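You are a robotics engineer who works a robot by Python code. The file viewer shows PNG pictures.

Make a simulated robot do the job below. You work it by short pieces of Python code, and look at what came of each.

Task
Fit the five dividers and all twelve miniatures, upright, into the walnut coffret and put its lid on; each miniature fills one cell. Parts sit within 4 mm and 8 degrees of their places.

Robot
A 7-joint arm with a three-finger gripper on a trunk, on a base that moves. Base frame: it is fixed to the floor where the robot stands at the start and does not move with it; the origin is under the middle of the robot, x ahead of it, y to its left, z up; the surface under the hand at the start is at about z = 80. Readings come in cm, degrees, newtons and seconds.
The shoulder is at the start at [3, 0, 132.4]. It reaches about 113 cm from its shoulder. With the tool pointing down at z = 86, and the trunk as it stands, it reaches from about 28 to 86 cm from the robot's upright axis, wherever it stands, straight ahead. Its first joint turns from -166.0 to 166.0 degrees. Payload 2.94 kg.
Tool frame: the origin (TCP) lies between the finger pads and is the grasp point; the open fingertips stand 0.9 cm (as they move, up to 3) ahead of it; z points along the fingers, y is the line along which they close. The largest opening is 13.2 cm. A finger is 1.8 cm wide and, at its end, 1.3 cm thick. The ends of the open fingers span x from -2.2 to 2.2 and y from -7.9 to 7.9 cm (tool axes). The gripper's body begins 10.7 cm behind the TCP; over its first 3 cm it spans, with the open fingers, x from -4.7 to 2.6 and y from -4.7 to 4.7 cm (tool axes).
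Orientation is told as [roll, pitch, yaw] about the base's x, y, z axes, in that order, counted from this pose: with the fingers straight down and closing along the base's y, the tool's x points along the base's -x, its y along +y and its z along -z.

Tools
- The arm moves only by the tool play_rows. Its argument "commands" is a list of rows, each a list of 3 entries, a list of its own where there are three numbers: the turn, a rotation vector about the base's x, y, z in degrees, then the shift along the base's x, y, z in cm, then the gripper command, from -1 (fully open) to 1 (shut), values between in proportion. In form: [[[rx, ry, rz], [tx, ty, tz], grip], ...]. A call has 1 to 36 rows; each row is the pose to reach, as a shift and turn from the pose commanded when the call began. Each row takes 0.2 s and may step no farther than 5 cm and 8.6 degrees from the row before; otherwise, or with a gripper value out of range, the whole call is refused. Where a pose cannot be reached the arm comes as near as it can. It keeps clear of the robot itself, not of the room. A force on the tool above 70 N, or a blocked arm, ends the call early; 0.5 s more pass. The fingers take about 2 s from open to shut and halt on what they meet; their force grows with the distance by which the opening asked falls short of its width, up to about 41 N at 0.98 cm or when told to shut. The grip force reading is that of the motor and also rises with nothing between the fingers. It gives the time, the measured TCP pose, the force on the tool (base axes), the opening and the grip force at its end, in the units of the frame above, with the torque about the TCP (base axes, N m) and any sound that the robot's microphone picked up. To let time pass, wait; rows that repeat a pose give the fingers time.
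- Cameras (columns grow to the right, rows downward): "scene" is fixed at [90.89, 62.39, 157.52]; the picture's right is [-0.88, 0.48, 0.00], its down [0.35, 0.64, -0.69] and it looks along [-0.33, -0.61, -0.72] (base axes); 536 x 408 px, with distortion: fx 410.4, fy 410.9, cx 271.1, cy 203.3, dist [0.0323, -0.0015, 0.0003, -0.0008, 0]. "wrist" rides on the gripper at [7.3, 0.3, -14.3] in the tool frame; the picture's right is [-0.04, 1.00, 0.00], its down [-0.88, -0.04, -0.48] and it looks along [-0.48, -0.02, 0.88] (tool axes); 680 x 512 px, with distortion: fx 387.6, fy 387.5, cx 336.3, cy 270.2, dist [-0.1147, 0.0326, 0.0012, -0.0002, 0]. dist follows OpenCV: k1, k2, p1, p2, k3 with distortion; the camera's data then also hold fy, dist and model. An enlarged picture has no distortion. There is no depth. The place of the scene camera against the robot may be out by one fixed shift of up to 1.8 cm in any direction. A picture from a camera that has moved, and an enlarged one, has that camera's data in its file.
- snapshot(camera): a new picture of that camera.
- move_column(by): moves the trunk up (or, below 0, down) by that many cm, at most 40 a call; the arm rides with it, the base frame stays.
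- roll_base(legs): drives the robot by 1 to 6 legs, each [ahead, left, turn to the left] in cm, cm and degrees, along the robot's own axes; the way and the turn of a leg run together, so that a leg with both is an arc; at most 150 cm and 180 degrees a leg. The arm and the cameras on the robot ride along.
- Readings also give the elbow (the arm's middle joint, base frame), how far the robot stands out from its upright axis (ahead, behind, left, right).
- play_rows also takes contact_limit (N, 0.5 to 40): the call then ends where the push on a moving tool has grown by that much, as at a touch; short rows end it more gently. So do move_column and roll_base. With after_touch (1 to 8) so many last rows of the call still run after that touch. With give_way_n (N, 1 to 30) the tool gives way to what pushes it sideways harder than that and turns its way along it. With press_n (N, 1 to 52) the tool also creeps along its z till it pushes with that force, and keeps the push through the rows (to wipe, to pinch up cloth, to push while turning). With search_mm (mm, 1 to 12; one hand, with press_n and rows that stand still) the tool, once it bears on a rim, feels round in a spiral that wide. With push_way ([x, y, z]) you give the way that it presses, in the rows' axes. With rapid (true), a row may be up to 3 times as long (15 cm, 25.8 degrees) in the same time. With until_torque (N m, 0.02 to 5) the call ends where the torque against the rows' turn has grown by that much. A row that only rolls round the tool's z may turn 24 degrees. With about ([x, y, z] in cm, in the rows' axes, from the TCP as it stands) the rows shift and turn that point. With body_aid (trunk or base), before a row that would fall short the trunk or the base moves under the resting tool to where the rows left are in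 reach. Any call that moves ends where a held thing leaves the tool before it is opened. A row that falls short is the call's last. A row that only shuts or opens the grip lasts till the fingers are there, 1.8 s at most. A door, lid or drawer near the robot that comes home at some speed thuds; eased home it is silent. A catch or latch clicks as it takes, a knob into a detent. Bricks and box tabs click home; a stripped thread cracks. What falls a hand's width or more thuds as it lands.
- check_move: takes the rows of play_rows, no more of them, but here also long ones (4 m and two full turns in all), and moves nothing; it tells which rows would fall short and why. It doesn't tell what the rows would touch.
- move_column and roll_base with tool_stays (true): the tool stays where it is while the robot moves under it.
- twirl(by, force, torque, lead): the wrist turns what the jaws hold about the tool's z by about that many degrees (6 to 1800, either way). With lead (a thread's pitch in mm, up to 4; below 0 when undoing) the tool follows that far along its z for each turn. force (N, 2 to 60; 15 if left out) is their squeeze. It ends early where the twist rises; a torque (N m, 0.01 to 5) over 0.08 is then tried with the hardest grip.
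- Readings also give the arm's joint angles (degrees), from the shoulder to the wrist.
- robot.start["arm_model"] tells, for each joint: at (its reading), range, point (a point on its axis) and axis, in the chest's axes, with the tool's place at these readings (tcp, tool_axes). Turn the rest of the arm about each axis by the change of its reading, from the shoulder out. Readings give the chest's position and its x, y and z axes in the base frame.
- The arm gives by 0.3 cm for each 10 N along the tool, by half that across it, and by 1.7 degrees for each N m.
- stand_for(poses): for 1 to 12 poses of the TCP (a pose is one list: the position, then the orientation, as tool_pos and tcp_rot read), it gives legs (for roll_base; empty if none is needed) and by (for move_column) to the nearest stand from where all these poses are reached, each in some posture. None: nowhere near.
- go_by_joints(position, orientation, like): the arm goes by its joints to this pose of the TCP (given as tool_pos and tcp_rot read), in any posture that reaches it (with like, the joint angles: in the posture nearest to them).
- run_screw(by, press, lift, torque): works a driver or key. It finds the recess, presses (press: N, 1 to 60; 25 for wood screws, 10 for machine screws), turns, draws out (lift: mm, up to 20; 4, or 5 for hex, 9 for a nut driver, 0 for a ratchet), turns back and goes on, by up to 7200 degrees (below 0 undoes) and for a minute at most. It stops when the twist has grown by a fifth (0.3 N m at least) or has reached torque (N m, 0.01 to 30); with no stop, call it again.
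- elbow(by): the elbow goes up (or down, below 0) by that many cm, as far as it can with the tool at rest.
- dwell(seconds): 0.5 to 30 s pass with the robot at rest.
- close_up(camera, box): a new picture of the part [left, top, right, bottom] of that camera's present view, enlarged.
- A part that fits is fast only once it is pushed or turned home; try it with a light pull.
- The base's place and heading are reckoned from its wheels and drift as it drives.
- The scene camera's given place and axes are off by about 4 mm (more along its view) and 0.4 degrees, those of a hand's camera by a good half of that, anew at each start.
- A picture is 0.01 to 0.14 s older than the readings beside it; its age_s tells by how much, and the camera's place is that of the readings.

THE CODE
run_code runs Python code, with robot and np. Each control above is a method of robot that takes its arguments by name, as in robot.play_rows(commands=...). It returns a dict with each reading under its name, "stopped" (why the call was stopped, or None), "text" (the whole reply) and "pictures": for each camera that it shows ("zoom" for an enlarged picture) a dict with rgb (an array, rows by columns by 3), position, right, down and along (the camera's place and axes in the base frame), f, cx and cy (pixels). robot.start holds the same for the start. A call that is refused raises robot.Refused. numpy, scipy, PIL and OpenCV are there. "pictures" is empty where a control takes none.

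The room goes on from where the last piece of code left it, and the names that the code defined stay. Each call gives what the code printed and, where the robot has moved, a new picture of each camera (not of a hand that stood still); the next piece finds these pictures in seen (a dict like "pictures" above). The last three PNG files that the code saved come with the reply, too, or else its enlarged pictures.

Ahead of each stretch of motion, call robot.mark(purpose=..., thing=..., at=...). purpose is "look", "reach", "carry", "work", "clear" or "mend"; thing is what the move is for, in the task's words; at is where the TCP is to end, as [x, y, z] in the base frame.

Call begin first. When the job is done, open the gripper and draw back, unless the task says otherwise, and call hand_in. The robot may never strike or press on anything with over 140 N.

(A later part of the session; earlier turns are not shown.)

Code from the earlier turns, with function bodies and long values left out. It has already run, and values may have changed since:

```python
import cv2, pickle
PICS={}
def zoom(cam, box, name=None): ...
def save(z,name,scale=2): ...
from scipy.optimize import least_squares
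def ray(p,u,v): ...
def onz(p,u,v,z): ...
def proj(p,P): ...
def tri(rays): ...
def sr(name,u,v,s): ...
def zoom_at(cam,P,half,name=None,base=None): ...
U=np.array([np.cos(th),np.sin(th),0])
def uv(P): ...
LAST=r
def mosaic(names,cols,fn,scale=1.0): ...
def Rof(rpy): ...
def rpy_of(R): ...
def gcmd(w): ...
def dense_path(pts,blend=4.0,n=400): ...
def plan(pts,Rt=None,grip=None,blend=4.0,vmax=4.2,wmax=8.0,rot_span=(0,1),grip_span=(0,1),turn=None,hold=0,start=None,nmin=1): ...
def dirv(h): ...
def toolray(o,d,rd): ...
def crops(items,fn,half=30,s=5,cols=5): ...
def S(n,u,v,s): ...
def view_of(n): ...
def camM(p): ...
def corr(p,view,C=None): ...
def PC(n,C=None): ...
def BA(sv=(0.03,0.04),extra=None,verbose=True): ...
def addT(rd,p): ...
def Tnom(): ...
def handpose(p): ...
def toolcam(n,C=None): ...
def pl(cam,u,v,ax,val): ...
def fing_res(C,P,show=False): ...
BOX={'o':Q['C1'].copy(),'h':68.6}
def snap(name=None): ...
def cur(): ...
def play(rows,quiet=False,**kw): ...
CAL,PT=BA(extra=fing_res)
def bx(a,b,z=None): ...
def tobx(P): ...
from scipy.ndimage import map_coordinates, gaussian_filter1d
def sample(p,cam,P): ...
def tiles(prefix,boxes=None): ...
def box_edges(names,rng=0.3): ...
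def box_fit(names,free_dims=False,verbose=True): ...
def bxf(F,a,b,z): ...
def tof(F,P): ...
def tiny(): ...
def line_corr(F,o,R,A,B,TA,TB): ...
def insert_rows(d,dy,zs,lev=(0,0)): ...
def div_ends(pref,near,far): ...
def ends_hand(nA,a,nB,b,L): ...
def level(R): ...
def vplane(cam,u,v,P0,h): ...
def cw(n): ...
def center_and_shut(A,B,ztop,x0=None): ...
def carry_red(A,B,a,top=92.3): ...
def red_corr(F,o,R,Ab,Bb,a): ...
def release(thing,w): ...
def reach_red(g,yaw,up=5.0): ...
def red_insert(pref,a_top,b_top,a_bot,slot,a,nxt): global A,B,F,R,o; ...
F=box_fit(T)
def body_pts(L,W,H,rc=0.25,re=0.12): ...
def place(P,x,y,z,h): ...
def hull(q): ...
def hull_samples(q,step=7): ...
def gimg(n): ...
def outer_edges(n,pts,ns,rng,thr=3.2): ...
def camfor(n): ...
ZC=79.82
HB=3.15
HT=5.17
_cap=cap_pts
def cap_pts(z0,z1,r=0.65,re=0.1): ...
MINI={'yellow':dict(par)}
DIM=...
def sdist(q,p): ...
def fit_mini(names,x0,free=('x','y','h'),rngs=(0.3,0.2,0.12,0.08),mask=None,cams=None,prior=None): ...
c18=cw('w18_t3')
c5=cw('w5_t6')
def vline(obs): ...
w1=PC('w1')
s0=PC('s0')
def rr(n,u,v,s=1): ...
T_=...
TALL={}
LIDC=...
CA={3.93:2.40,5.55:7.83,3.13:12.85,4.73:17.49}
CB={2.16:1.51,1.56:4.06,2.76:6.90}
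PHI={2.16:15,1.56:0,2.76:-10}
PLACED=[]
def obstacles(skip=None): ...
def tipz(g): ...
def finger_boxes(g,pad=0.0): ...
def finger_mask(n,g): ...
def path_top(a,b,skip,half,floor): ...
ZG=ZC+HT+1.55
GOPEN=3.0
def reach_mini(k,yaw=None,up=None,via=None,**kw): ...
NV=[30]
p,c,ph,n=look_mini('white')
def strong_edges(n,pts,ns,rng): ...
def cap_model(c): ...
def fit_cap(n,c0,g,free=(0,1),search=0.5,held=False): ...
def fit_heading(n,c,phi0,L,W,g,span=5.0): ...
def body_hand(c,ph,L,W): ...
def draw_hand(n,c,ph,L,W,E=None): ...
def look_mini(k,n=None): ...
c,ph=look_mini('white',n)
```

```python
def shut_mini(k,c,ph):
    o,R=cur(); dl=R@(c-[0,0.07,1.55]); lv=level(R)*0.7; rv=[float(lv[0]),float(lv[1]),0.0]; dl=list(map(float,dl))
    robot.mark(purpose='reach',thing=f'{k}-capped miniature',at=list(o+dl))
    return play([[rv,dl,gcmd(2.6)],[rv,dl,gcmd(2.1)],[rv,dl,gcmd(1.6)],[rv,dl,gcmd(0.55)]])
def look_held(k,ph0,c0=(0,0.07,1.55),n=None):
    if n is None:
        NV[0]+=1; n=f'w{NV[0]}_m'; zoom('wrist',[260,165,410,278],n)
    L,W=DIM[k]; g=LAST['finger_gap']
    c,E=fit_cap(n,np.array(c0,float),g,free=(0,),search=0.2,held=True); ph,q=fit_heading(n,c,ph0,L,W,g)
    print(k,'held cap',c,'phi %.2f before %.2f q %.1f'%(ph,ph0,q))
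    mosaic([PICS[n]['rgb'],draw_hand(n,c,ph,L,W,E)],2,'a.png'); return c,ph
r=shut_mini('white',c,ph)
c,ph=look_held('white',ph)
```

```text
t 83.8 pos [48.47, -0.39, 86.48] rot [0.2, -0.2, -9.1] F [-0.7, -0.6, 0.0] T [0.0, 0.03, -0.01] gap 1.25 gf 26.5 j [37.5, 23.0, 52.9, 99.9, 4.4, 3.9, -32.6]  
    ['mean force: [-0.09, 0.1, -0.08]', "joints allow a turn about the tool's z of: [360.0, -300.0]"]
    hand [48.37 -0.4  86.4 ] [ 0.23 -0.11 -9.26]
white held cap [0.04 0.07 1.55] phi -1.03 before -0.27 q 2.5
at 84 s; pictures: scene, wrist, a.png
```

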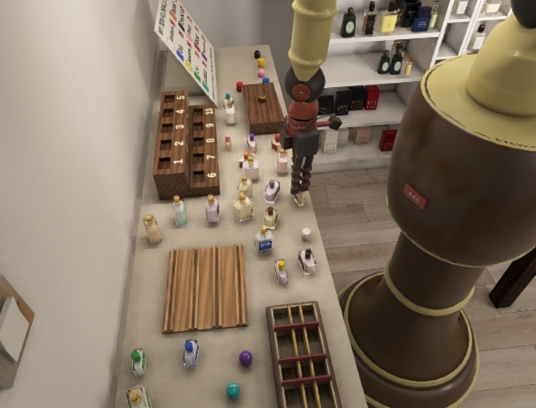

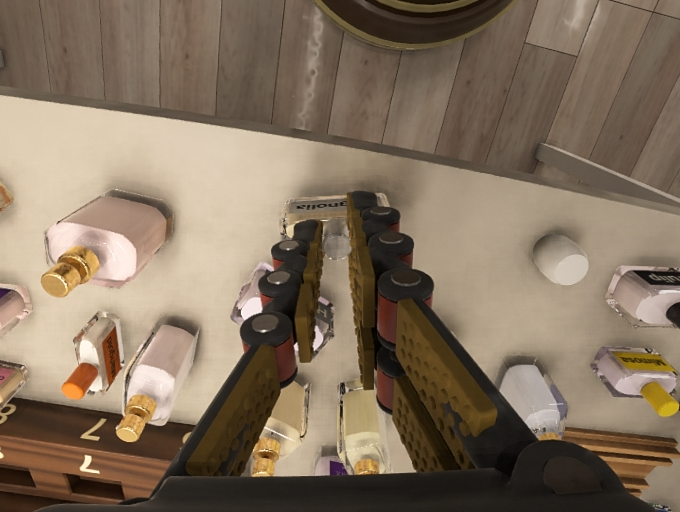

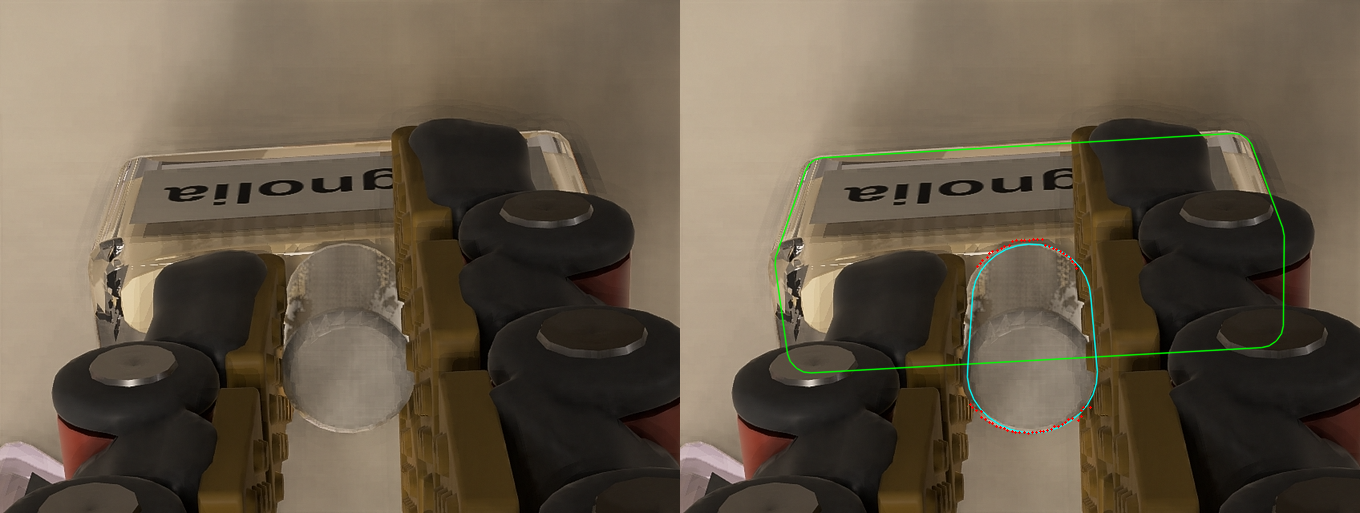

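```python
def cap_pts(z0,z1,r=0.67,re=0.1): return _cap(z0,z1,r,re)
def look_held(k,ph0,c0=(0,0.04,1.55),n=None,show=True):
    if n is None:
        NV[0]+=1; n=f'w{NV[0]}_m'; zoom('wrist',[260,165,410,278],n)
    L,W=DIM[k]; g=LAST['finger_gap']
    c,E=fit_cap(n,np.array(c0,float),g,free=(0,1),search=0.2,held=True); ph,q=fit_heading(n,c,ph0,L,W,g)
    print(k,'held cap',c,'phi %.2f before %.2f q %.1f'%(ph,ph0,q))
    if show: save(draw_hand(n,c,ph,L,W,E),'a.png',1)
    return c,ph
c,ph=look_held('white',ph,n=f'w{NV[0]}_m',show=False)
def cell(k): return CA[DIM[k][0]],CB[DIM[k][1]]
def carry_mini(k,c,ph,via=None,top=None):
    o,R=cur(); yaw=BOX['h']-90+ph; Rt=Rof([0,0,yaw])
    hov=bx(*cell(k))-Rt@np.r_[c[:2],0]; hov[2]=BOX['zr']+1.25+0.55+HT+c[2]
    if top is None: top=path_top(o,hov,k,DIM[k][0]/2+.3,86.0)+1.3+HT+c[2]
    robot.mark(purpose='carry',thing=f'{k}-capped miniature',at=list(np.r_[hov[:2],BOX['zr']-2.4+HT+c[2]]))
    endtop=86.0+1.3+HT+c[2]
    L=np.linalg.norm((hov-o)[:2])+top-o[2]+endtop-hov[2]
    pts=[np.r_[o[:2],top+0.3]]+(via or [])
    if top>endtop+0.5: pts+=[np.r_[(hov+(o-hov)/np.linalg.norm((o-hov)[:2])*10)[:2],top]]
    pts+=[np.r_[hov[:2],endtop+0.3],hov]
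    rows=plan(pts,Rt,blend=[2.6]+[6]*(len(pts)-3)+[2.0],vmax=4.2,wmax=8.3,rot_span=((top-o[2]-1)/L,1-2.5/L),hold=2)
    ch=robot.check_move(commands=rows)['text']; print(len(rows),'top',round(top,1),ch); assert 'every row is in reach' in ch
    r=play(rows); print('aim',hov,round(yaw,1)); return r
BXR=[[0,40,360,311],[320,40,680,311],[0,200,360,471],[320,200,680,471]]
def look_cell(k,c,ph,show=True):
    global F
    NV[0]+=1; T=tiles(f'w{NV[0]}',BXR); F=box_fit(T); o,R=handpose(PICS[T[0]])
    n=f'w{NV[0]}_m'; zoom('wrist',[260,165,410,278],n); L,W=DIM[k]
    c2,E=fit_cap(n,c,LAST['finger_gap'],free=(0,1),search=0,held=True); ph2,q=fit_heading(n,c2,ph,L,W,LAST['finger_gap'],span=3)
    print('in hand now',c2,round(ph2,2),round(q,1))
    a=np.radians(ph); ax=np.array([-np.sin(a),np.cos(a),0]); bot=c+[0,0,HT]; ca,cb=cell(k)
    d,dy=line_corr(F,o,R,bot-ax*L/2,bot+ax*L/2,(ca-L/2,cb),(ca+L/2,cb))
    zb=(o+R@bot)[2]-F['o'][2]; print('bottom above rim %.2f'%zb)
    if show:
        im=draw_hand(n,c,ph,L,W); cam=cw(n)
        Q=[bxf(F,ca+sa*(L/2+.14),cb+sb*(W/2+.14),F['o'][2]+.28) for sa,sb in ((1,1),(1,-1),(-1,-1),(-1,1))]
        cv2.polylines(im,[np.round(proj(cam,Q)*8).astype(np.int32)],True,(255,0,255),1,cv2.LINE_AA,3)
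        mosaic([PICS[n]['rgb'],im],2,'a.png')
    return d,dy,zb,R,T
r=carry_mini('white',c,ph)
d,dy,zb,R,T=look_cell('white',c,ph)
```

```text
white held cap [0.06 0.02 1.55] phi -1.05 before -1.03 q 2.6
16 top 94.0 every row is in reach
t 88.1 pos [69.38, 34.58, 91.5] rot [-0.5, -0.1, -22.2] F [-0.4, -0.2, -1.2] T [0.04, 0.0, -0.01] gap 1.25 gf 26.1 j [-12.4, 29.0, 41.5, 87.5, -1.2, 21.8, 35.8]  
    ['mean force: [0.04, 0.15, -0.86]', "joints allow a turn about the tool's z of: [130.0, -200.0]"]
    hand [69.17 34.61 91.5 ] [ -0.39  -0.11 -22.24]
aim [69.01 34.65 91.69] -22.6
box fit: shift(a,b) -0.052 -0.025 dyaw -0.18 dz -0.01 dL 0.00 dW -0.00 {np.str_('a0'): (68, -0.003, 0.004), np.str_('a1'): (63, 0.002, 0.006), np.str_('b0'): (98, 0.003, 0.004), np.str_('b1'): (131, -0.002, 0.044)}
in hand now [0.05 0.03 1.55] -1.25 1.8
ends [ 5.08  4.29 84.8 ] [10.63  4.24 84.76] -> shift a,b -0.029 -0.206 yaw -0.57
bottom above rim 1.62
at 88 s; pictures: scene, wrist, a.png
```

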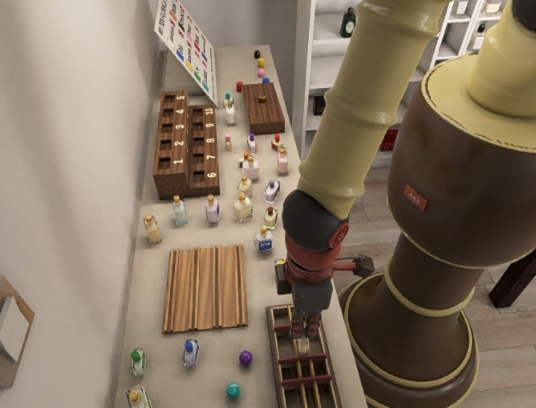

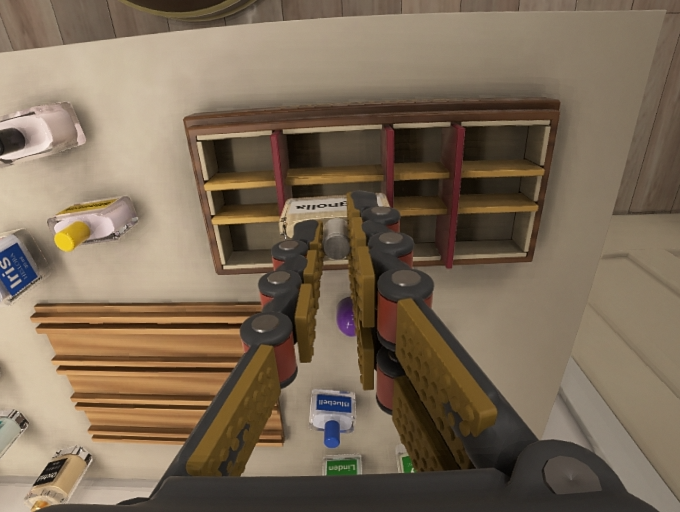

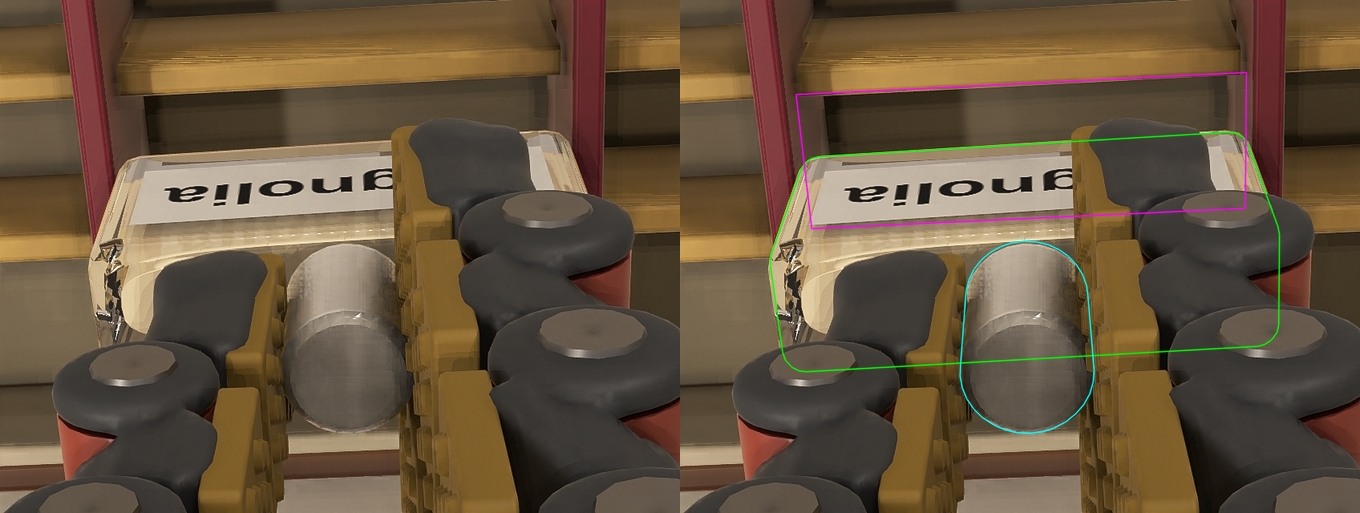

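```python
def insert_mini(k,c,ph,d,dy,zb,first=(0.0,0.08,0.2)):
    tot=zb+2.38; zs=list(first)
    while zs[-1]<tot-0.95: zs.append(zs[-1]+min(0.48,0.1+0.1*len(zs)-0.1))
    zs+=[tot-0.5,tot-0.25,tot,tot+0.2,tot+0.4]; zs=sorted(zs)
    r=play(insert_rows(d,dy,zs),contact_limit=3.5)
    global F
    NV[0]+=1; T=tiles(f'w{NV[0]}',BXR); F=box_fit(T,verbose=False); o,R=handpose(PICS[T[0]])
    P=tof(F,o+R@(c+[0,0,HT])); print('foot in box',P[:2],'cell',cell(k),'depth below rim %.2f'%(F['o'][2]-P[2]))
    n=f'w{NV[0]}_m'; zoom('wrist',[260,165,410,278],n); save(draw_hand(n,c,ph,*DIM[k]),'a.png',1)
    return F['o'][2]-P[2]
dep=insert_mini('white',c,ph,d,dy,zb)
```

```text
t 92.0 pos [69.19, 34.51, 87.41] rot [-0.4, -0.1, -23.0] F [-0.1, -0.7, 0.0] T [0.02, 0.01, 0.0] gap 1.25 gf 26.2 j [-12.5, 33.6, 42.7, 84.7, -1.1, 18.9, 36.5] STOP stopped in row 15: the force on the tool changed by as much as was asked; the commanded pose now lies on the row's line, as far along as the tool got
    ["joints allow a turn about the tool's z of: [130.0, -200.0]", "stopped in row 15: the force on the tool changed by as much as was asked; the commanded pose now lies on the row's line, as far along as the tool got"]
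    hand [69.15 34.55 87.4 ] [ -0.28  -0.   -23.02]
foot in box [7.87 4.12] cell (7.83, 4.06) depth below rim 2.44
at 92 s; pictures: scene, wrist, a.png
```

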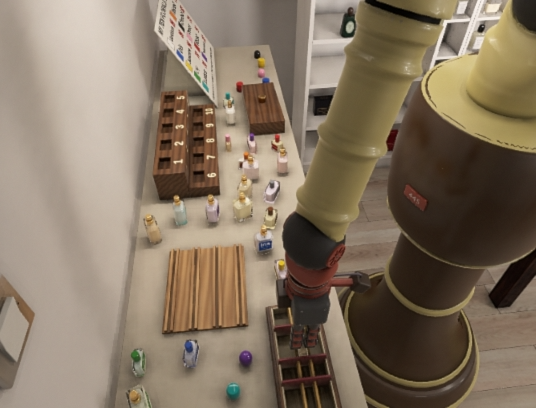

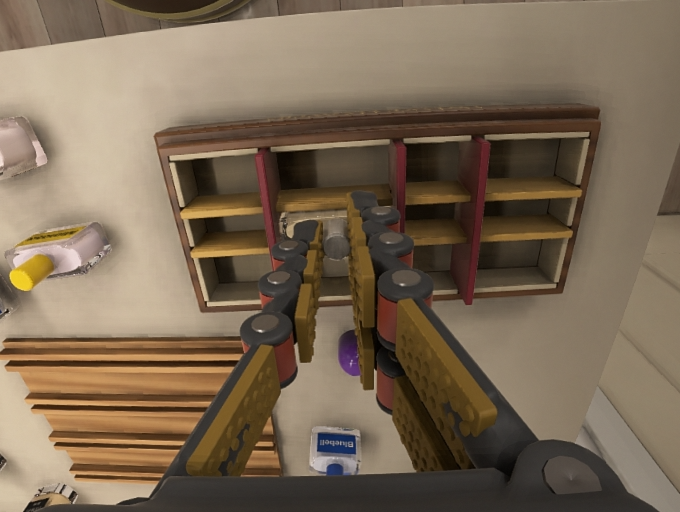

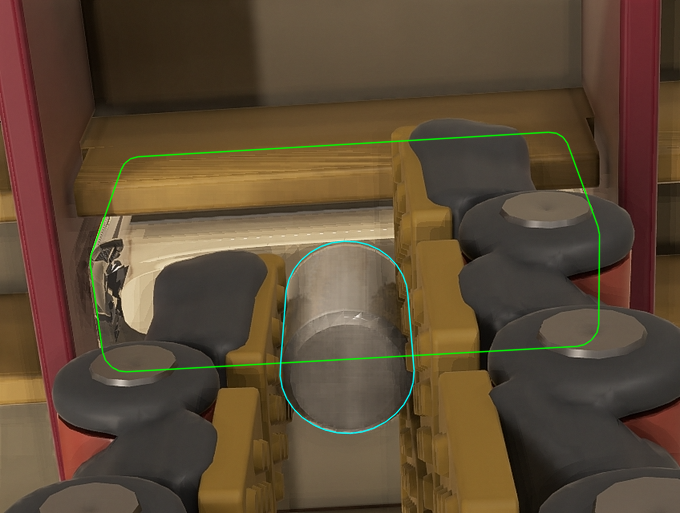

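```python
z=zoom('scene',[255,200,385,350],'s_hand'); cam=PC('s_hand'); o,R=cur(); im=z['rgb'].copy()
for x,col in ((-4.7,(0,255,0)),(-5.9,(255,0,0))):
    for y in (0,):
        P=[o+R@[x,y,zz] for zz in np.arange(-10,-36,-2)]
        for u,v in proj(cam,P): cv2.circle(im,(int(round(u)),int(round(v))),1,col,-1)
for u,v in proj(cam,[o+R@[0,0,zz] for zz in (0,-10.7,-26.8)]): cv2.circle(im,(int(round(u)),int(round(v))),2,(0,255,255),-1)
save(im,'a.png',2)
```

```text
at 92 s; pictures: a.png
```

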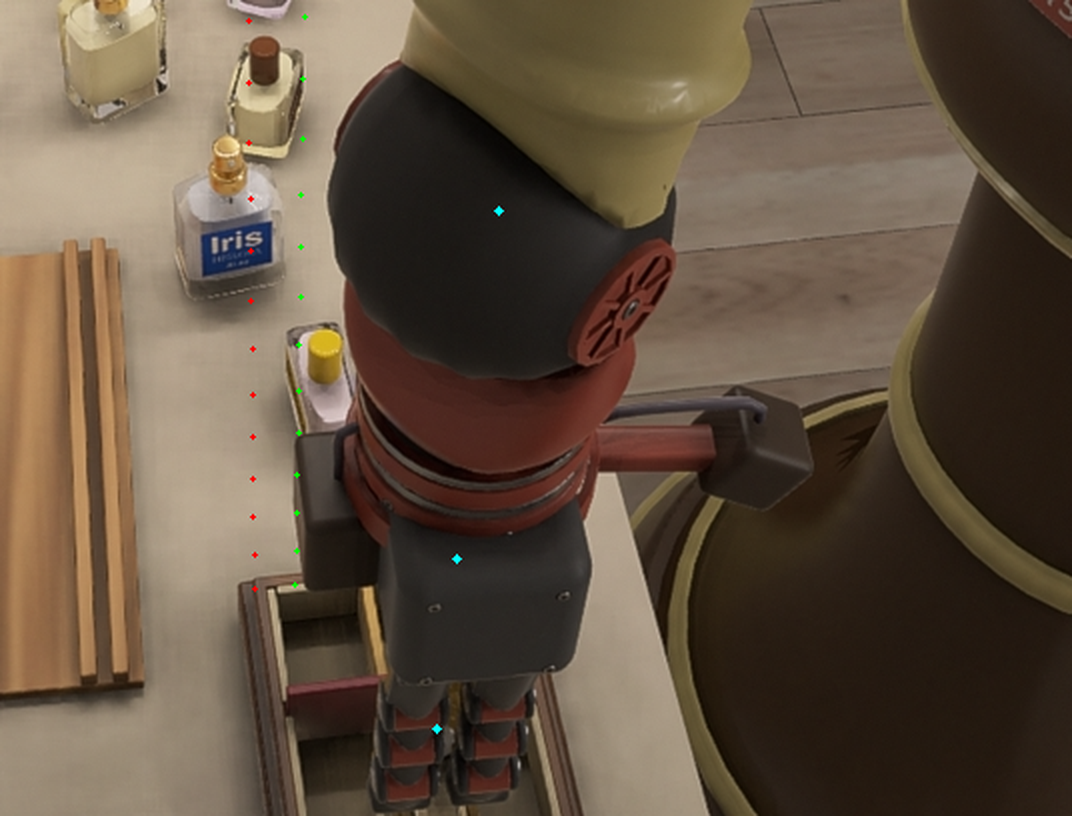

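```python
def release_mini(k):
    release(f'{k}-capped miniature',2.0); PLACED.append(k)
release_mini('white')
reach_mini('green',yaw=-20.5,up=91.5)
c,ph=look_mini('green')
```

```text
['mean force: [-0.25, -0.07, 0.02]', "joints allow a turn about the tool's z of: [130.0, -200.0]"]
released gap 2.06 [0.4, -0.4, -0.5]
12 top 91.5 every row is in reach
t 95.8 pos [95.95, 22.77, 86.25] rot [0.0, 0.1, -20.5] F [0.2, -1.0, 0.7] T [0.01, 0.02, -0.03] gap 3.03 gf 0.1 j [0.4, 69.1, 18.5, 42.4, 0.1, 49.7, 20.1]  
    ['mean force: [-0.15, -0.02, -0.34]', "joints allow a turn about the tool's z of: [150.0, -190.0]"]
    hand [95.92 22.89 86.26] [  0.01   0.09 -20.51]
aim [96.21 22.63 86.54] -20.5
green cap in hand [-0.45  0.08  1.26] expected [-0.37 -0.07  1.26] phi -1.59 expected -1.69 q 2.3
at 96 s; pictures: scene, wrist, a.png
```

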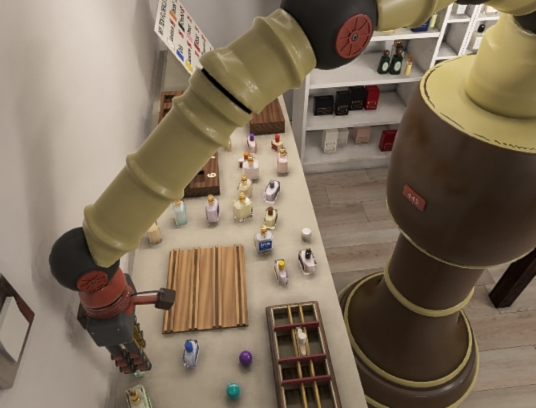

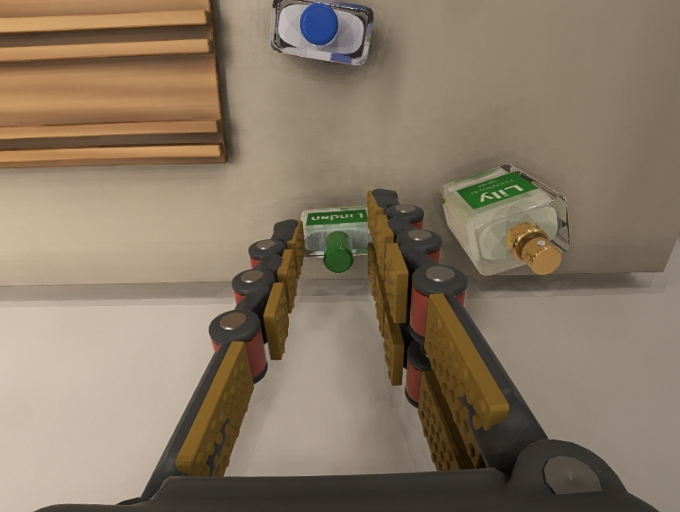

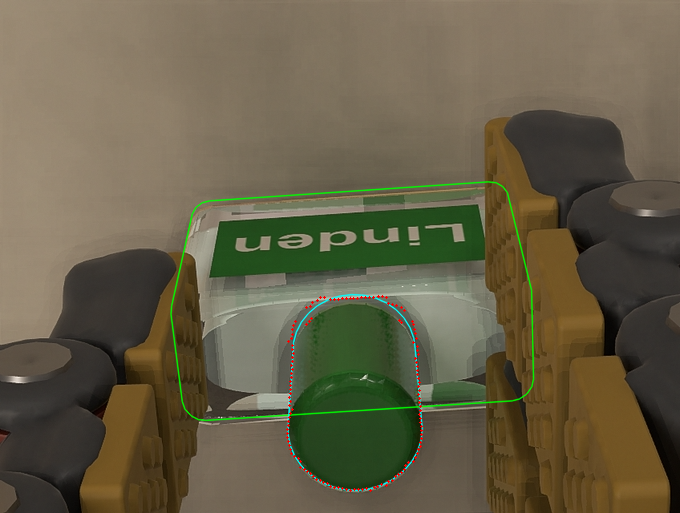

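```python
r=shut_mini('green',c+[-0.03,0,0.06],ph)
c,ph=look_held('green',ph)
zoom('wrist',[250,0,400,113],'w40_blue')
```

```text
t 97.9 pos [96.31, 22.71, 86.56] rot [0.0, -0.1, -20.6] F [-1.0, -0.4, -0.3] T [0.03, -0.03, 0.02] gap 1.19 gf 24.5 j [0.5, 69.7, 17.9, 41.6, 0.0, 50.3, 20.1]  
    ['mean force: [0.05, -0.17, 0.05]', "joints allow a turn about the tool's z of: [150.0, -190.0]"]
    hand [96.22 22.57 86.49] [  0.03  -0.14 -20.48]
green held cap [0.05 0.05 1.55] phi -2.56 before -1.59 q 1.7
at 98 s; pictures: scene, wrist, a.png
```

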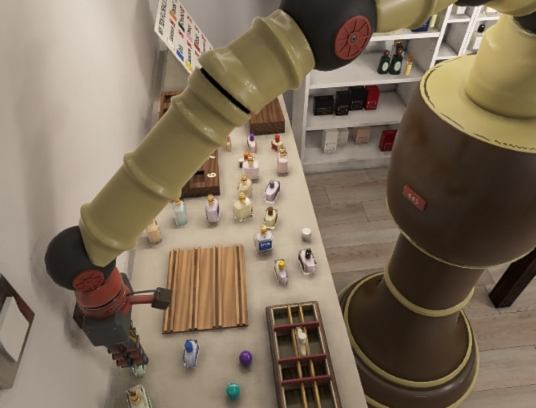

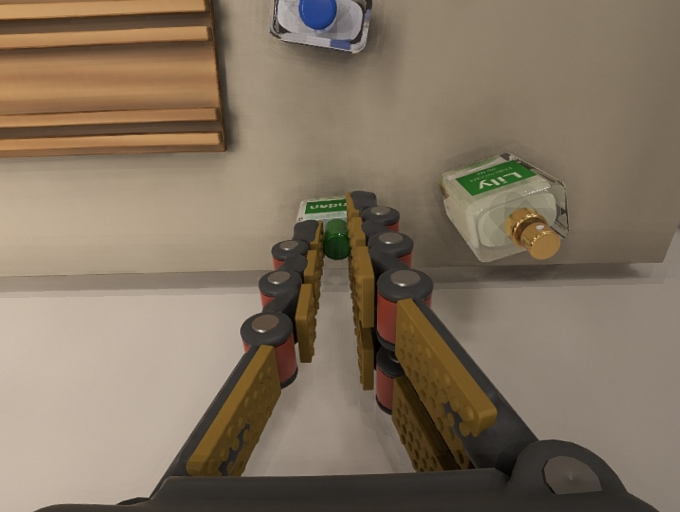

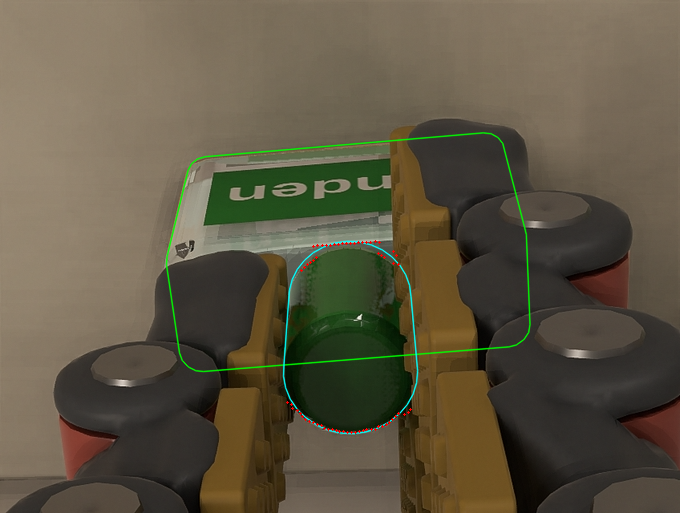

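```python
def carry_mini(k,c,ph,via=None,top=None,lean=(0,0,0)):
    o,R=cur(); yaw=BOX['h']-90+ph; Rt=Rof([0,0,yaw])
    hov=bx(*cell(k))-Rt@np.r_[c[:2],0]; hov[2]=BOX['zr']+1.25+0.55+HT+c[2]
    if top is None: top=path_top(o,hov,k,DIM[k][0]/2+.3,86.0)+1.3+HT+c[2]
    robot.mark(purpose='carry',thing=f'{k}-capped miniature',at=list(np.r_[hov[:2],BOX['zr']-2.4+HT+c[2]]))
    endtop=86.0+1.3+HT+c[2]
    L=np.linalg.norm((hov-o)[:2])+top-o[2]+endtop-hov[2]
    pts=[np.r_[o[:2],top+0.3]+lean]+(via or [])
    if top>endtop+0.5: pts+=[np.r_[(hov+(o-hov)/np.linalg.norm((o-hov)[:2])*10)[:2],top]]
    pts+=[np.r_[hov[:2],endtop+0.3],hov]
    rows=plan(pts,Rt,blend=[2.6]+[6]*(len(pts)-3)+[2.0],vmax=4.2,wmax=8.3,rot_span=((top-o[2]-1)/L,1-2.5/L),hold=2)
    ch=robot.check_move(commands=rows)['text']; print(len(rows),'top',round(top,1),ch); assert 'every row is in reach' in ch
    r=play(rows); print('aim',hov,round(yaw,1)); return r
c=np.array([0.04,0.04,1.58])
r=carry_mini('green',c,ph,lean=-1.2*U)
d,dy,zb,R,T=look_cell('green',c,ph)
```

```text
13 top 94.0 every row is in reach
t 101.0 pos [67.3, 29.64, 91.81] rot [0.4, 0.2, -24.2] F [-0.3, -0.7, -0.2] T [-0.03, 0.02, -0.01] gap 1.19 gf 23.8 j [-7.1, 25.8, 43.7, 91.0, 1.2, 19.2, 30.3]  
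    ['mean force: [-0.36, -0.25, -0.74]', "joints allow a turn about the tool's z of: [140.0, -200.0]"]
    hand [67.33 29.67 91.77] [  0.4    0.07 -24.32]
aim [66.99 29.58 91.72] -24.1
box fit: shift(a,b) -0.142 0.113 dyaw -0.27 dz -0.02 dL 0.00 dW -0.00 {np.str_('a0'): (39, -0.004, 0.119), np.str_('a1'): (60, 0.002, 0.009), np.str_('b0'): (97, 0.001, 0.003), np.str_('b1'): (136, -0.001, 0.008)}
in hand now [0.03 0.05 1.58] -2.45 1.5
ends [ 0.83  4.27 85.01] [ 4.76  4.26 85.03] -> shift a,b -0.395 -0.204 yaw -0.09
bottom above rim 1.87
at 101 s; pictures: scene, wrist, a.png
```

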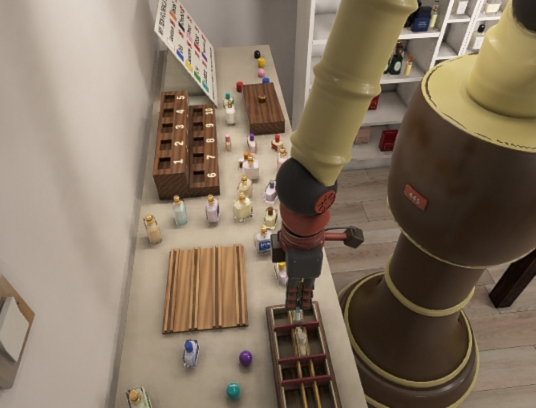

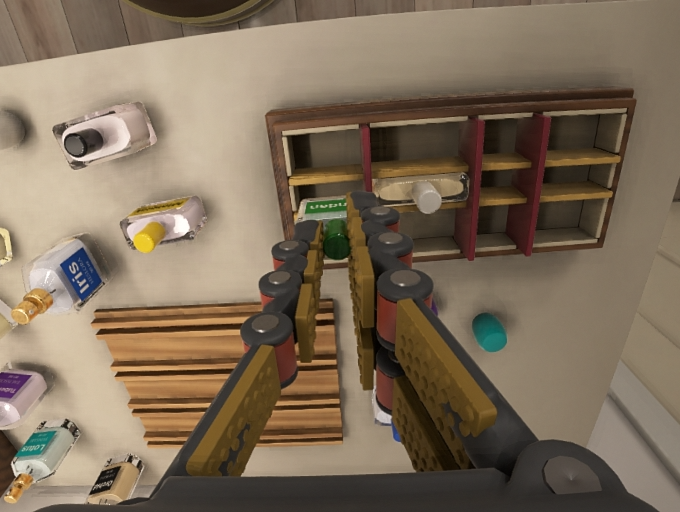

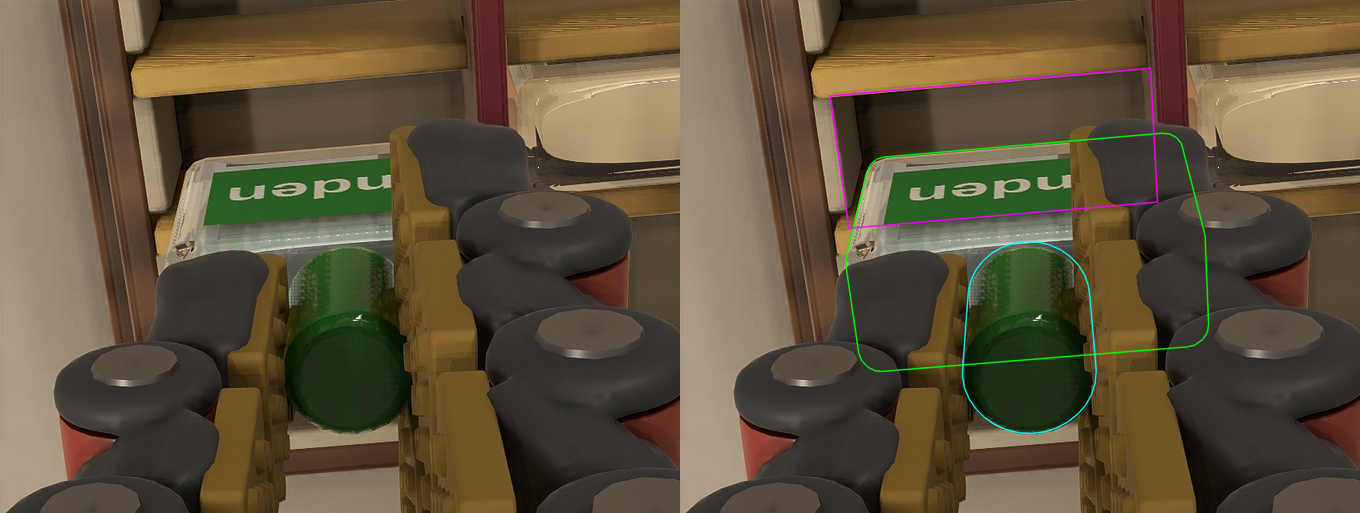

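```python
dep=insert_mini('green',c,ph,d,dy,zb,first=(0.05,0.12,0.22))
```

```text
t 104.6 pos [66.91, 29.27, 87.6] rot [0.4, 0.2, -24.2] F [0.4, 0.2, -0.9] T [-0.02, -0.03, 0.0] gap 1.19 gf 24.3 j [-6.8, 30.3, 45.3, 88.4, 1.3, 15.8, 29.8] STOP stopped in row 15: the force on the tool changed by as much as was asked; the commanded pose now lies on the row's line, as far along as the tool got
    ["joints allow a turn about the tool's z of: [140.0, -200.0]", "stopped in row 15: the force on the tool changed by as much as was asked; the commanded pose now lies on the row's line, as far along as the tool got"]
    hand [66.87 29.29 87.52] [  0.33   0.15 -24.29]
foot in box [2.36 4.03] cell (2.4, 4.06) depth below rim 2.37
at 105 s; pictures: scene, wrist, a.png
```

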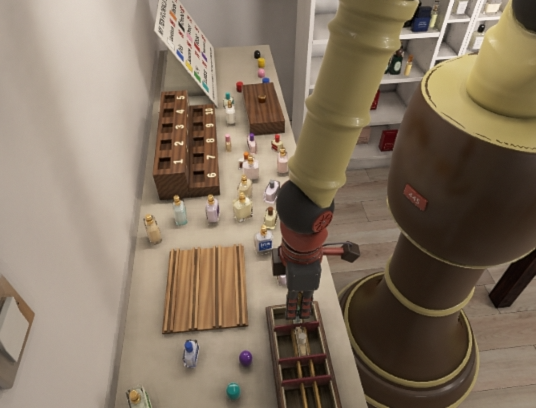

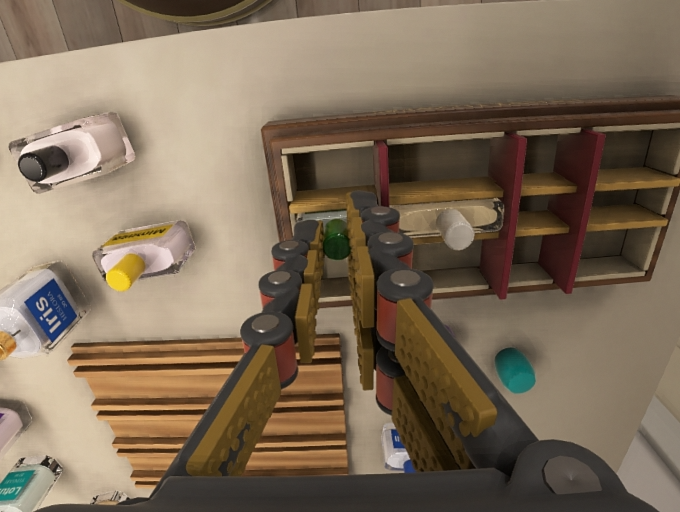

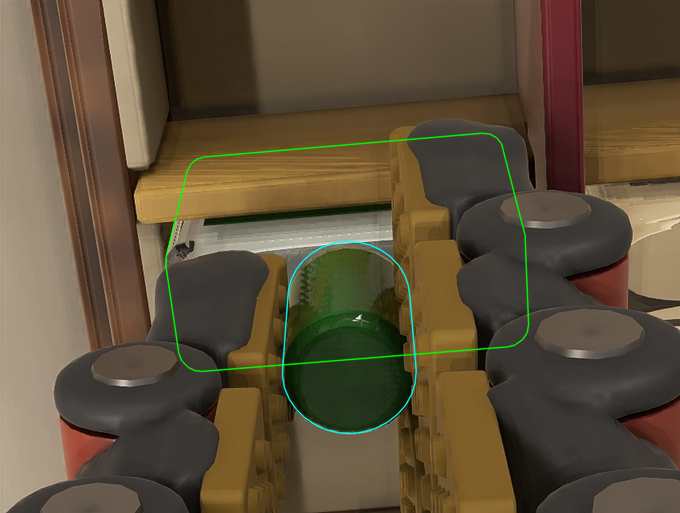

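```python
assert 2.25<dep<2.6
release_mini('green')
reach_mini('orange',yaw=MINI['orange']['h']+90)
c,ph=look_mini('orange')
```

```text
['mean force: [-0.04, 0.1, 0.27]', "joints allow a turn about the tool's z of: [140.0, -200.0]"]
released gap 2.03 [-0.2, 0.0, 0.2]
17 top 92.5 every row is in reach
t 109.6 pos [54.64, -17.7, 86.63] rot [-0.1, -0.3, 67.3] F [-0.4, -0.1, 0.9] T [0.0, 0.02, 0.0] gap 3.0 gf 0.0 j [47.9, 36.1, 42.3, 80.5, 1.4, 20.9, -116.4]  
    ['mean force: [0.39, -0.33, -0.24]', "joints allow a turn about the tool's z of: [280.0, -50.0]"]
    hand [ 54.63 -17.61  86.71] [-0.25 -0.36 67.24]
aim [ 54.53 -17.55  86.54] 67.2
orange cap in hand [0.17 0.23 1.68] expected [-0.01  0.19  1.68] phi -0.08 expected 0.08 q 3.4
at 110 s; pictures: scene, wrist, a.png
```

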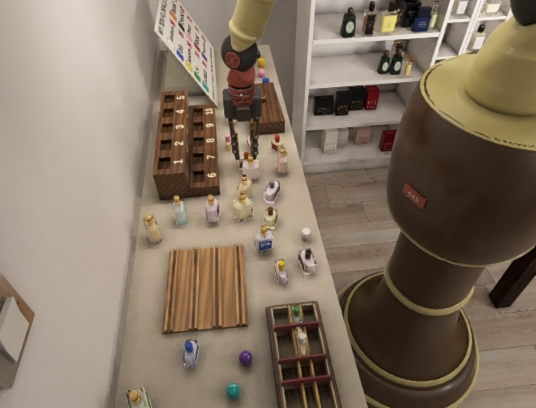

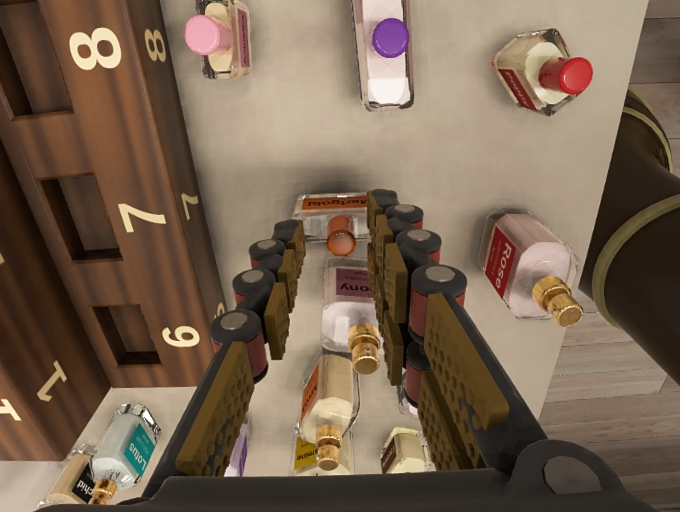

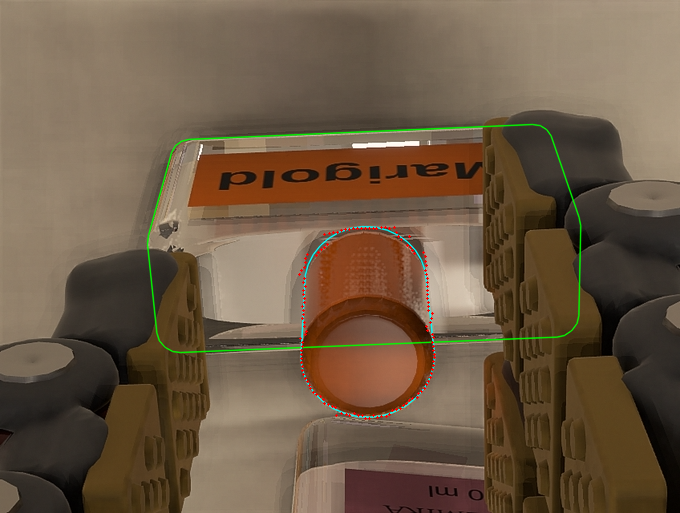

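```python
zoom('wrist',[160,0,290,98],'w50_pink');zoom('wrist',[310,0,470,120],'w50_purple');zoom('wrist',[475,15,615,125],'w50_red')
r=shut_mini('orange',c,ph)
c,ph=look_held('orange',ph)
```

```text
t 111.3 pos [54.55, -17.61, 86.63] rot [0.1, 0.0, 67.2] F [-0.3, 0.2, 0.5] T [-0.01, -0.03, -0.01] gap 1.21 gf 21.9 j [47.9, 36.1, 42.3, 80.6, 0.1, 20.8, -115.2]  
    ['mean force: [0.09, -0.16, 0.53]', "joints allow a turn about the tool's z of: [280.0, -50.0]"]
    hand [ 54.4  -17.66  86.48] [ 0.07 -0.01 67.27]
orange held cap [0.02 0.05 1.55] phi 1.02 before -0.08 q 3.7
at 111 s; pictures: scene, wrist, a.png
```

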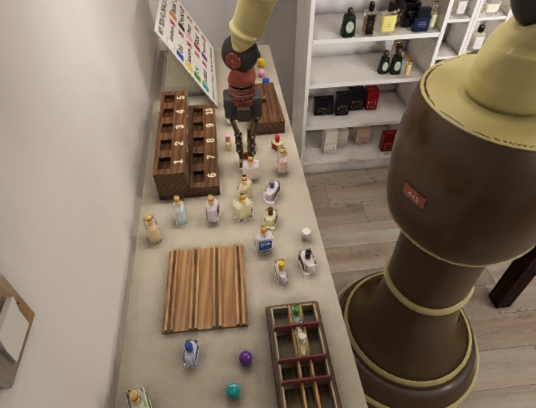

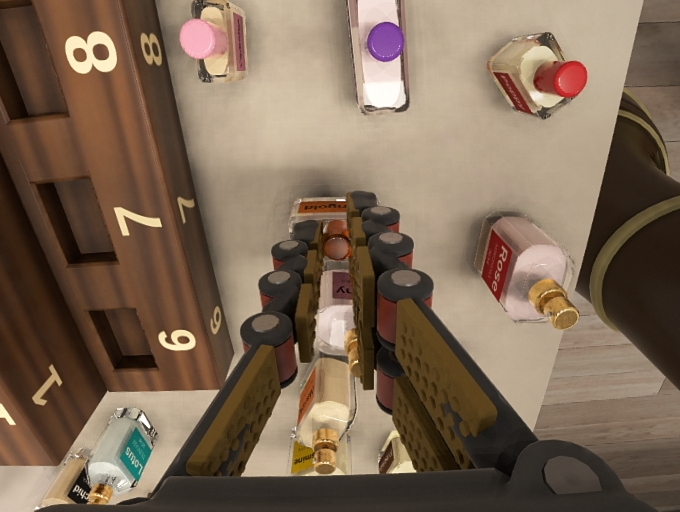

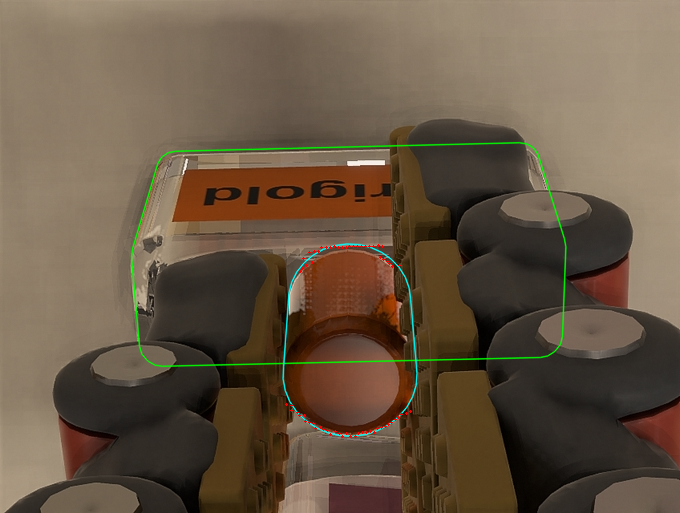

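```python
BOX['o']=BOX['o']-0.06*dirv(BOX['h'])+0.03*dirv(BOX['h']-90); BOX['h']-=0.1
r=carry_mini('orange',c,ph)
d,dy,zb,R,T=look_cell('orange',c,ph)
```

```text
22 top 95.9 every row is in reach
t 116.8 pos [72.52, 43.54, 91.83] rot [0.0, 0.0, -20.7] F [0.2, 0.8, -0.6] T [0.0, 0.01, 0.02] gap 1.21 gf 21.9 j [-20.2, 33.8, 39.0, 79.2, 0.2, 27.7, 40.9]  
    ['mean force: [0.04, 0.15, -0.6]', "joints allow a turn about the tool's z of: [130.0, -210.0]"]
    hand [72.41 43.6  91.83] [  0.01   0.01 -20.82]
aim [72.56 43.53 91.69] -20.7
box fit: shift(a,b) -0.073 -0.070 dyaw -0.08 dz -0.06 dL 0.00 dW -0.00 {np.str_('a0'): (50, -0.004, 0.048), np.str_('a1'): (28, 0.003, 0.055), np.str_('b0'): (99, 0.002, 0.004), np.str_('b1'): (140, -0.002, 0.028)}
in hand now [0.01 0.04 1.55] 0.95 1.9
ends [15.21  3.96 85.11] [19.94  3.96 85.11] -> shift a,b -0.084 0.102 yaw 0.07
bottom above rim 2.00
at 117 s; pictures: scene, wrist, a.png
```

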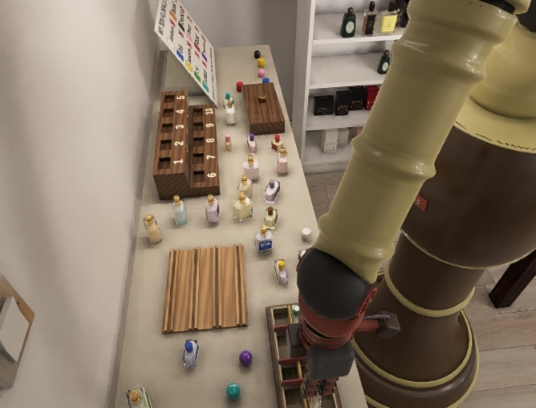

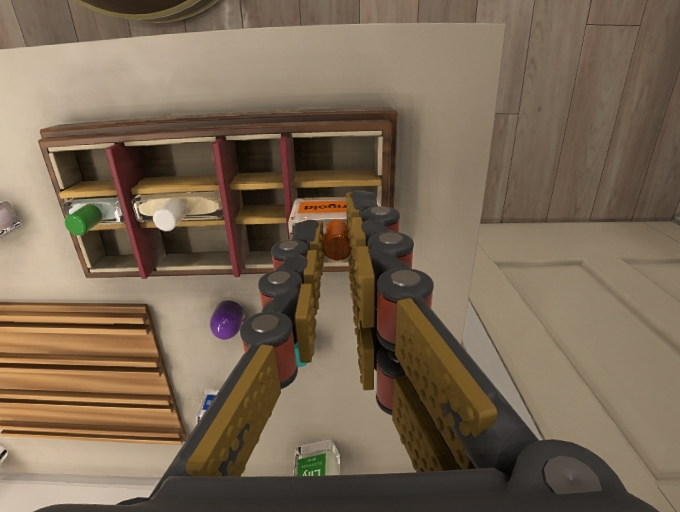

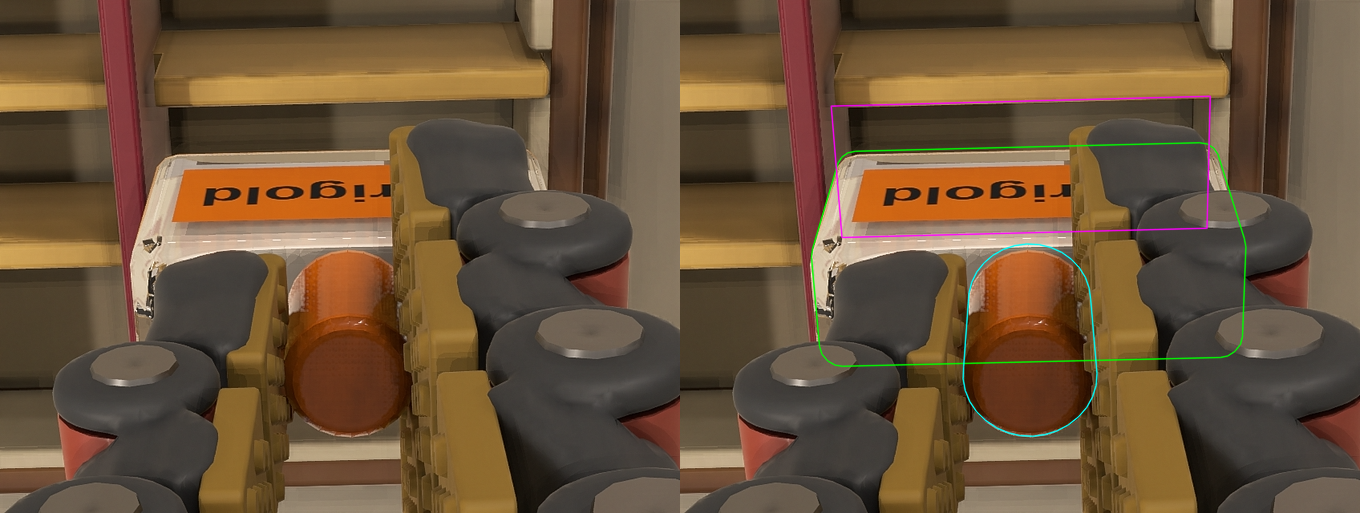

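```python
dep=insert_mini('orange',c,ph,d,dy,zb,first=(0.1,0.25,0.45))
assert 2.25<dep<2.6
for k in ('pink','purple','red'):
    m=MINI[k]; p,vis=fit_mini(['w50_'+k],dict(x=m['x'],y=m['y'],z=ZC,h=m['h'],L=DIM[k][0]+.03,W=DIM[k][1]+.03,H=HB),cams={'w50_'+k:cw('w50_'+k)})
    print(k,np.round([m['x'],m['y'],m['h']],2),np.round([p['x'],p['y'],p['h'],p['inl']],2))
release_mini('orange')
reach_mini('pink')
c,ph=look_mini('pink')
```

```text
t 120.1 pos [72.72, 43.44, 87.67] rot [0.0, 0.0, -20.7] F [-0.4, 0.4, 0.0] T [0.04, -0.04, -0.01] gap 1.21 gf 22.3 j [-20.0, 38.5, 39.7, 76.3, 0.1, 25.2, 40.7] STOP stopped in row 14: the force on the tool changed by as much as was asked; the commanded pose now lies on the row's line, as far along as the tool got
    ["joints allow a turn about the tool's z of: [130.0, -210.0]", "stopped in row 14: the force on the tool changed by as much as was asked; the commanded pose now lies on the row's line, as far along as the tool got"]
    hand [72.5  43.44 87.54] [ -0.     0.07 -20.81]
foot in box [17.48  4.15] cell (17.49, 4.06) depth below rim 2.24
Traceback (most recent call last):
  File "code66", line 3, in <module>
    assert 2.25<dep<2.6
           ^^^^^^^^^^^^
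AssertionError
at 120 s; pictures: scene, wrist, a.png
```

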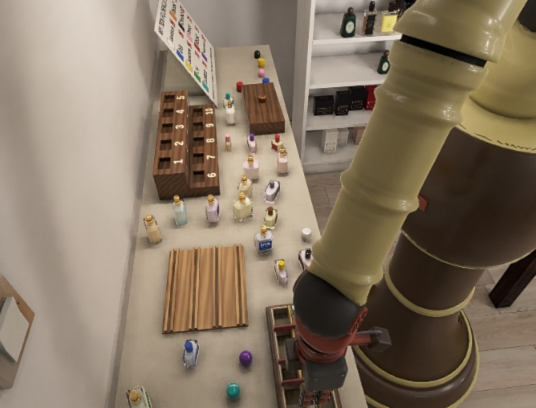

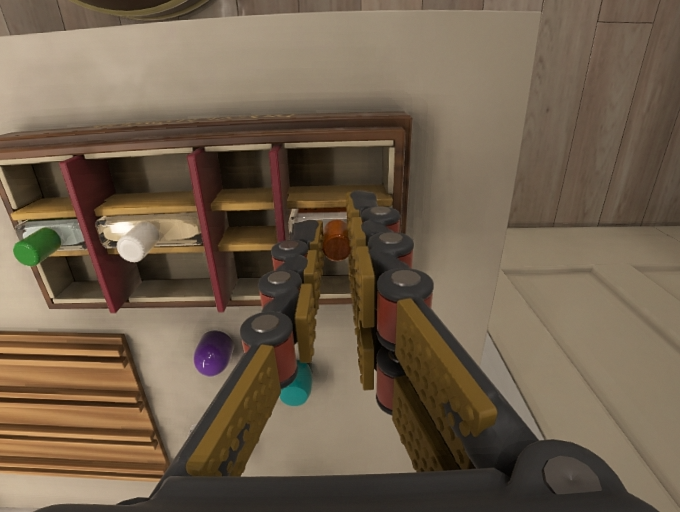

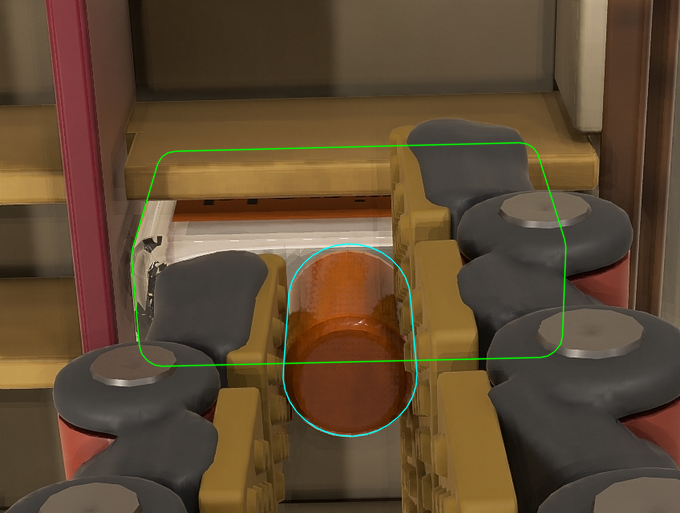

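```python
for k in ('pink','purple','red'):
    m=MINI[k]; p,vis=fit_mini(['w50_'+k],dict(x=m['x'],y=m['y'],z=ZC,h=m['h'],L=DIM[k][0]+.03,W=DIM[k][1]+.03,H=HB),cams={'w50_'+k:cw('w50_'+k)})
    print(k,np.round([m['x'],m['y'],m['h']],2),np.round([p['x'],p['y'],p['h'],p['inl']],2))
release_mini('orange')
reach_mini('pink')
c,ph=look_mini('pink')
```

```text
pink [ 55.44 -27.32  63.66] [ 55.41 -27.43  63.56   0.97]
purple [ 49.31 -24.28  72.03] [ 49.28 -24.35  71.95   0.96]
red [ 43.21 -20.21 106.14] [ 43.13 -20.29 106.98   0.93]
    ['mean force: [-0.01, 0.11, 0.06]', "joints allow a turn about the tool's z of: [130.0, -210.0]"]
released gap 2.04 [0.2, 0.8, 0.0]
22 top 92.5 every row is in reach
t 126.2 pos [55.59, -27.43, 86.68] rot [0.1, 0.1, -26.1] F [0.0, -0.4, -0.2] T [0.03, 0.03, -0.02] gap 2.99 gf 0.1 j [53.1, 45.2, 36.0, 68.8, 0.1, 30.0, -27.1]  
    ['mean force: [0.06, -0.1, -0.12]', "joints allow a turn about the tool's z of: [190.0, -140.0]"]
    hand [ 55.56 -27.39  86.53] [  0.07   0.18 -26.08]
aim [ 55.41 -27.38  86.54] -26.3
pink cap in hand [ 0.14 -0.09  1.61] expected [0.13 0.01 1.61] phi 0.40 expected 0.26 q 2.3
at 126 s; pictures: scene, wrist, a.png
```

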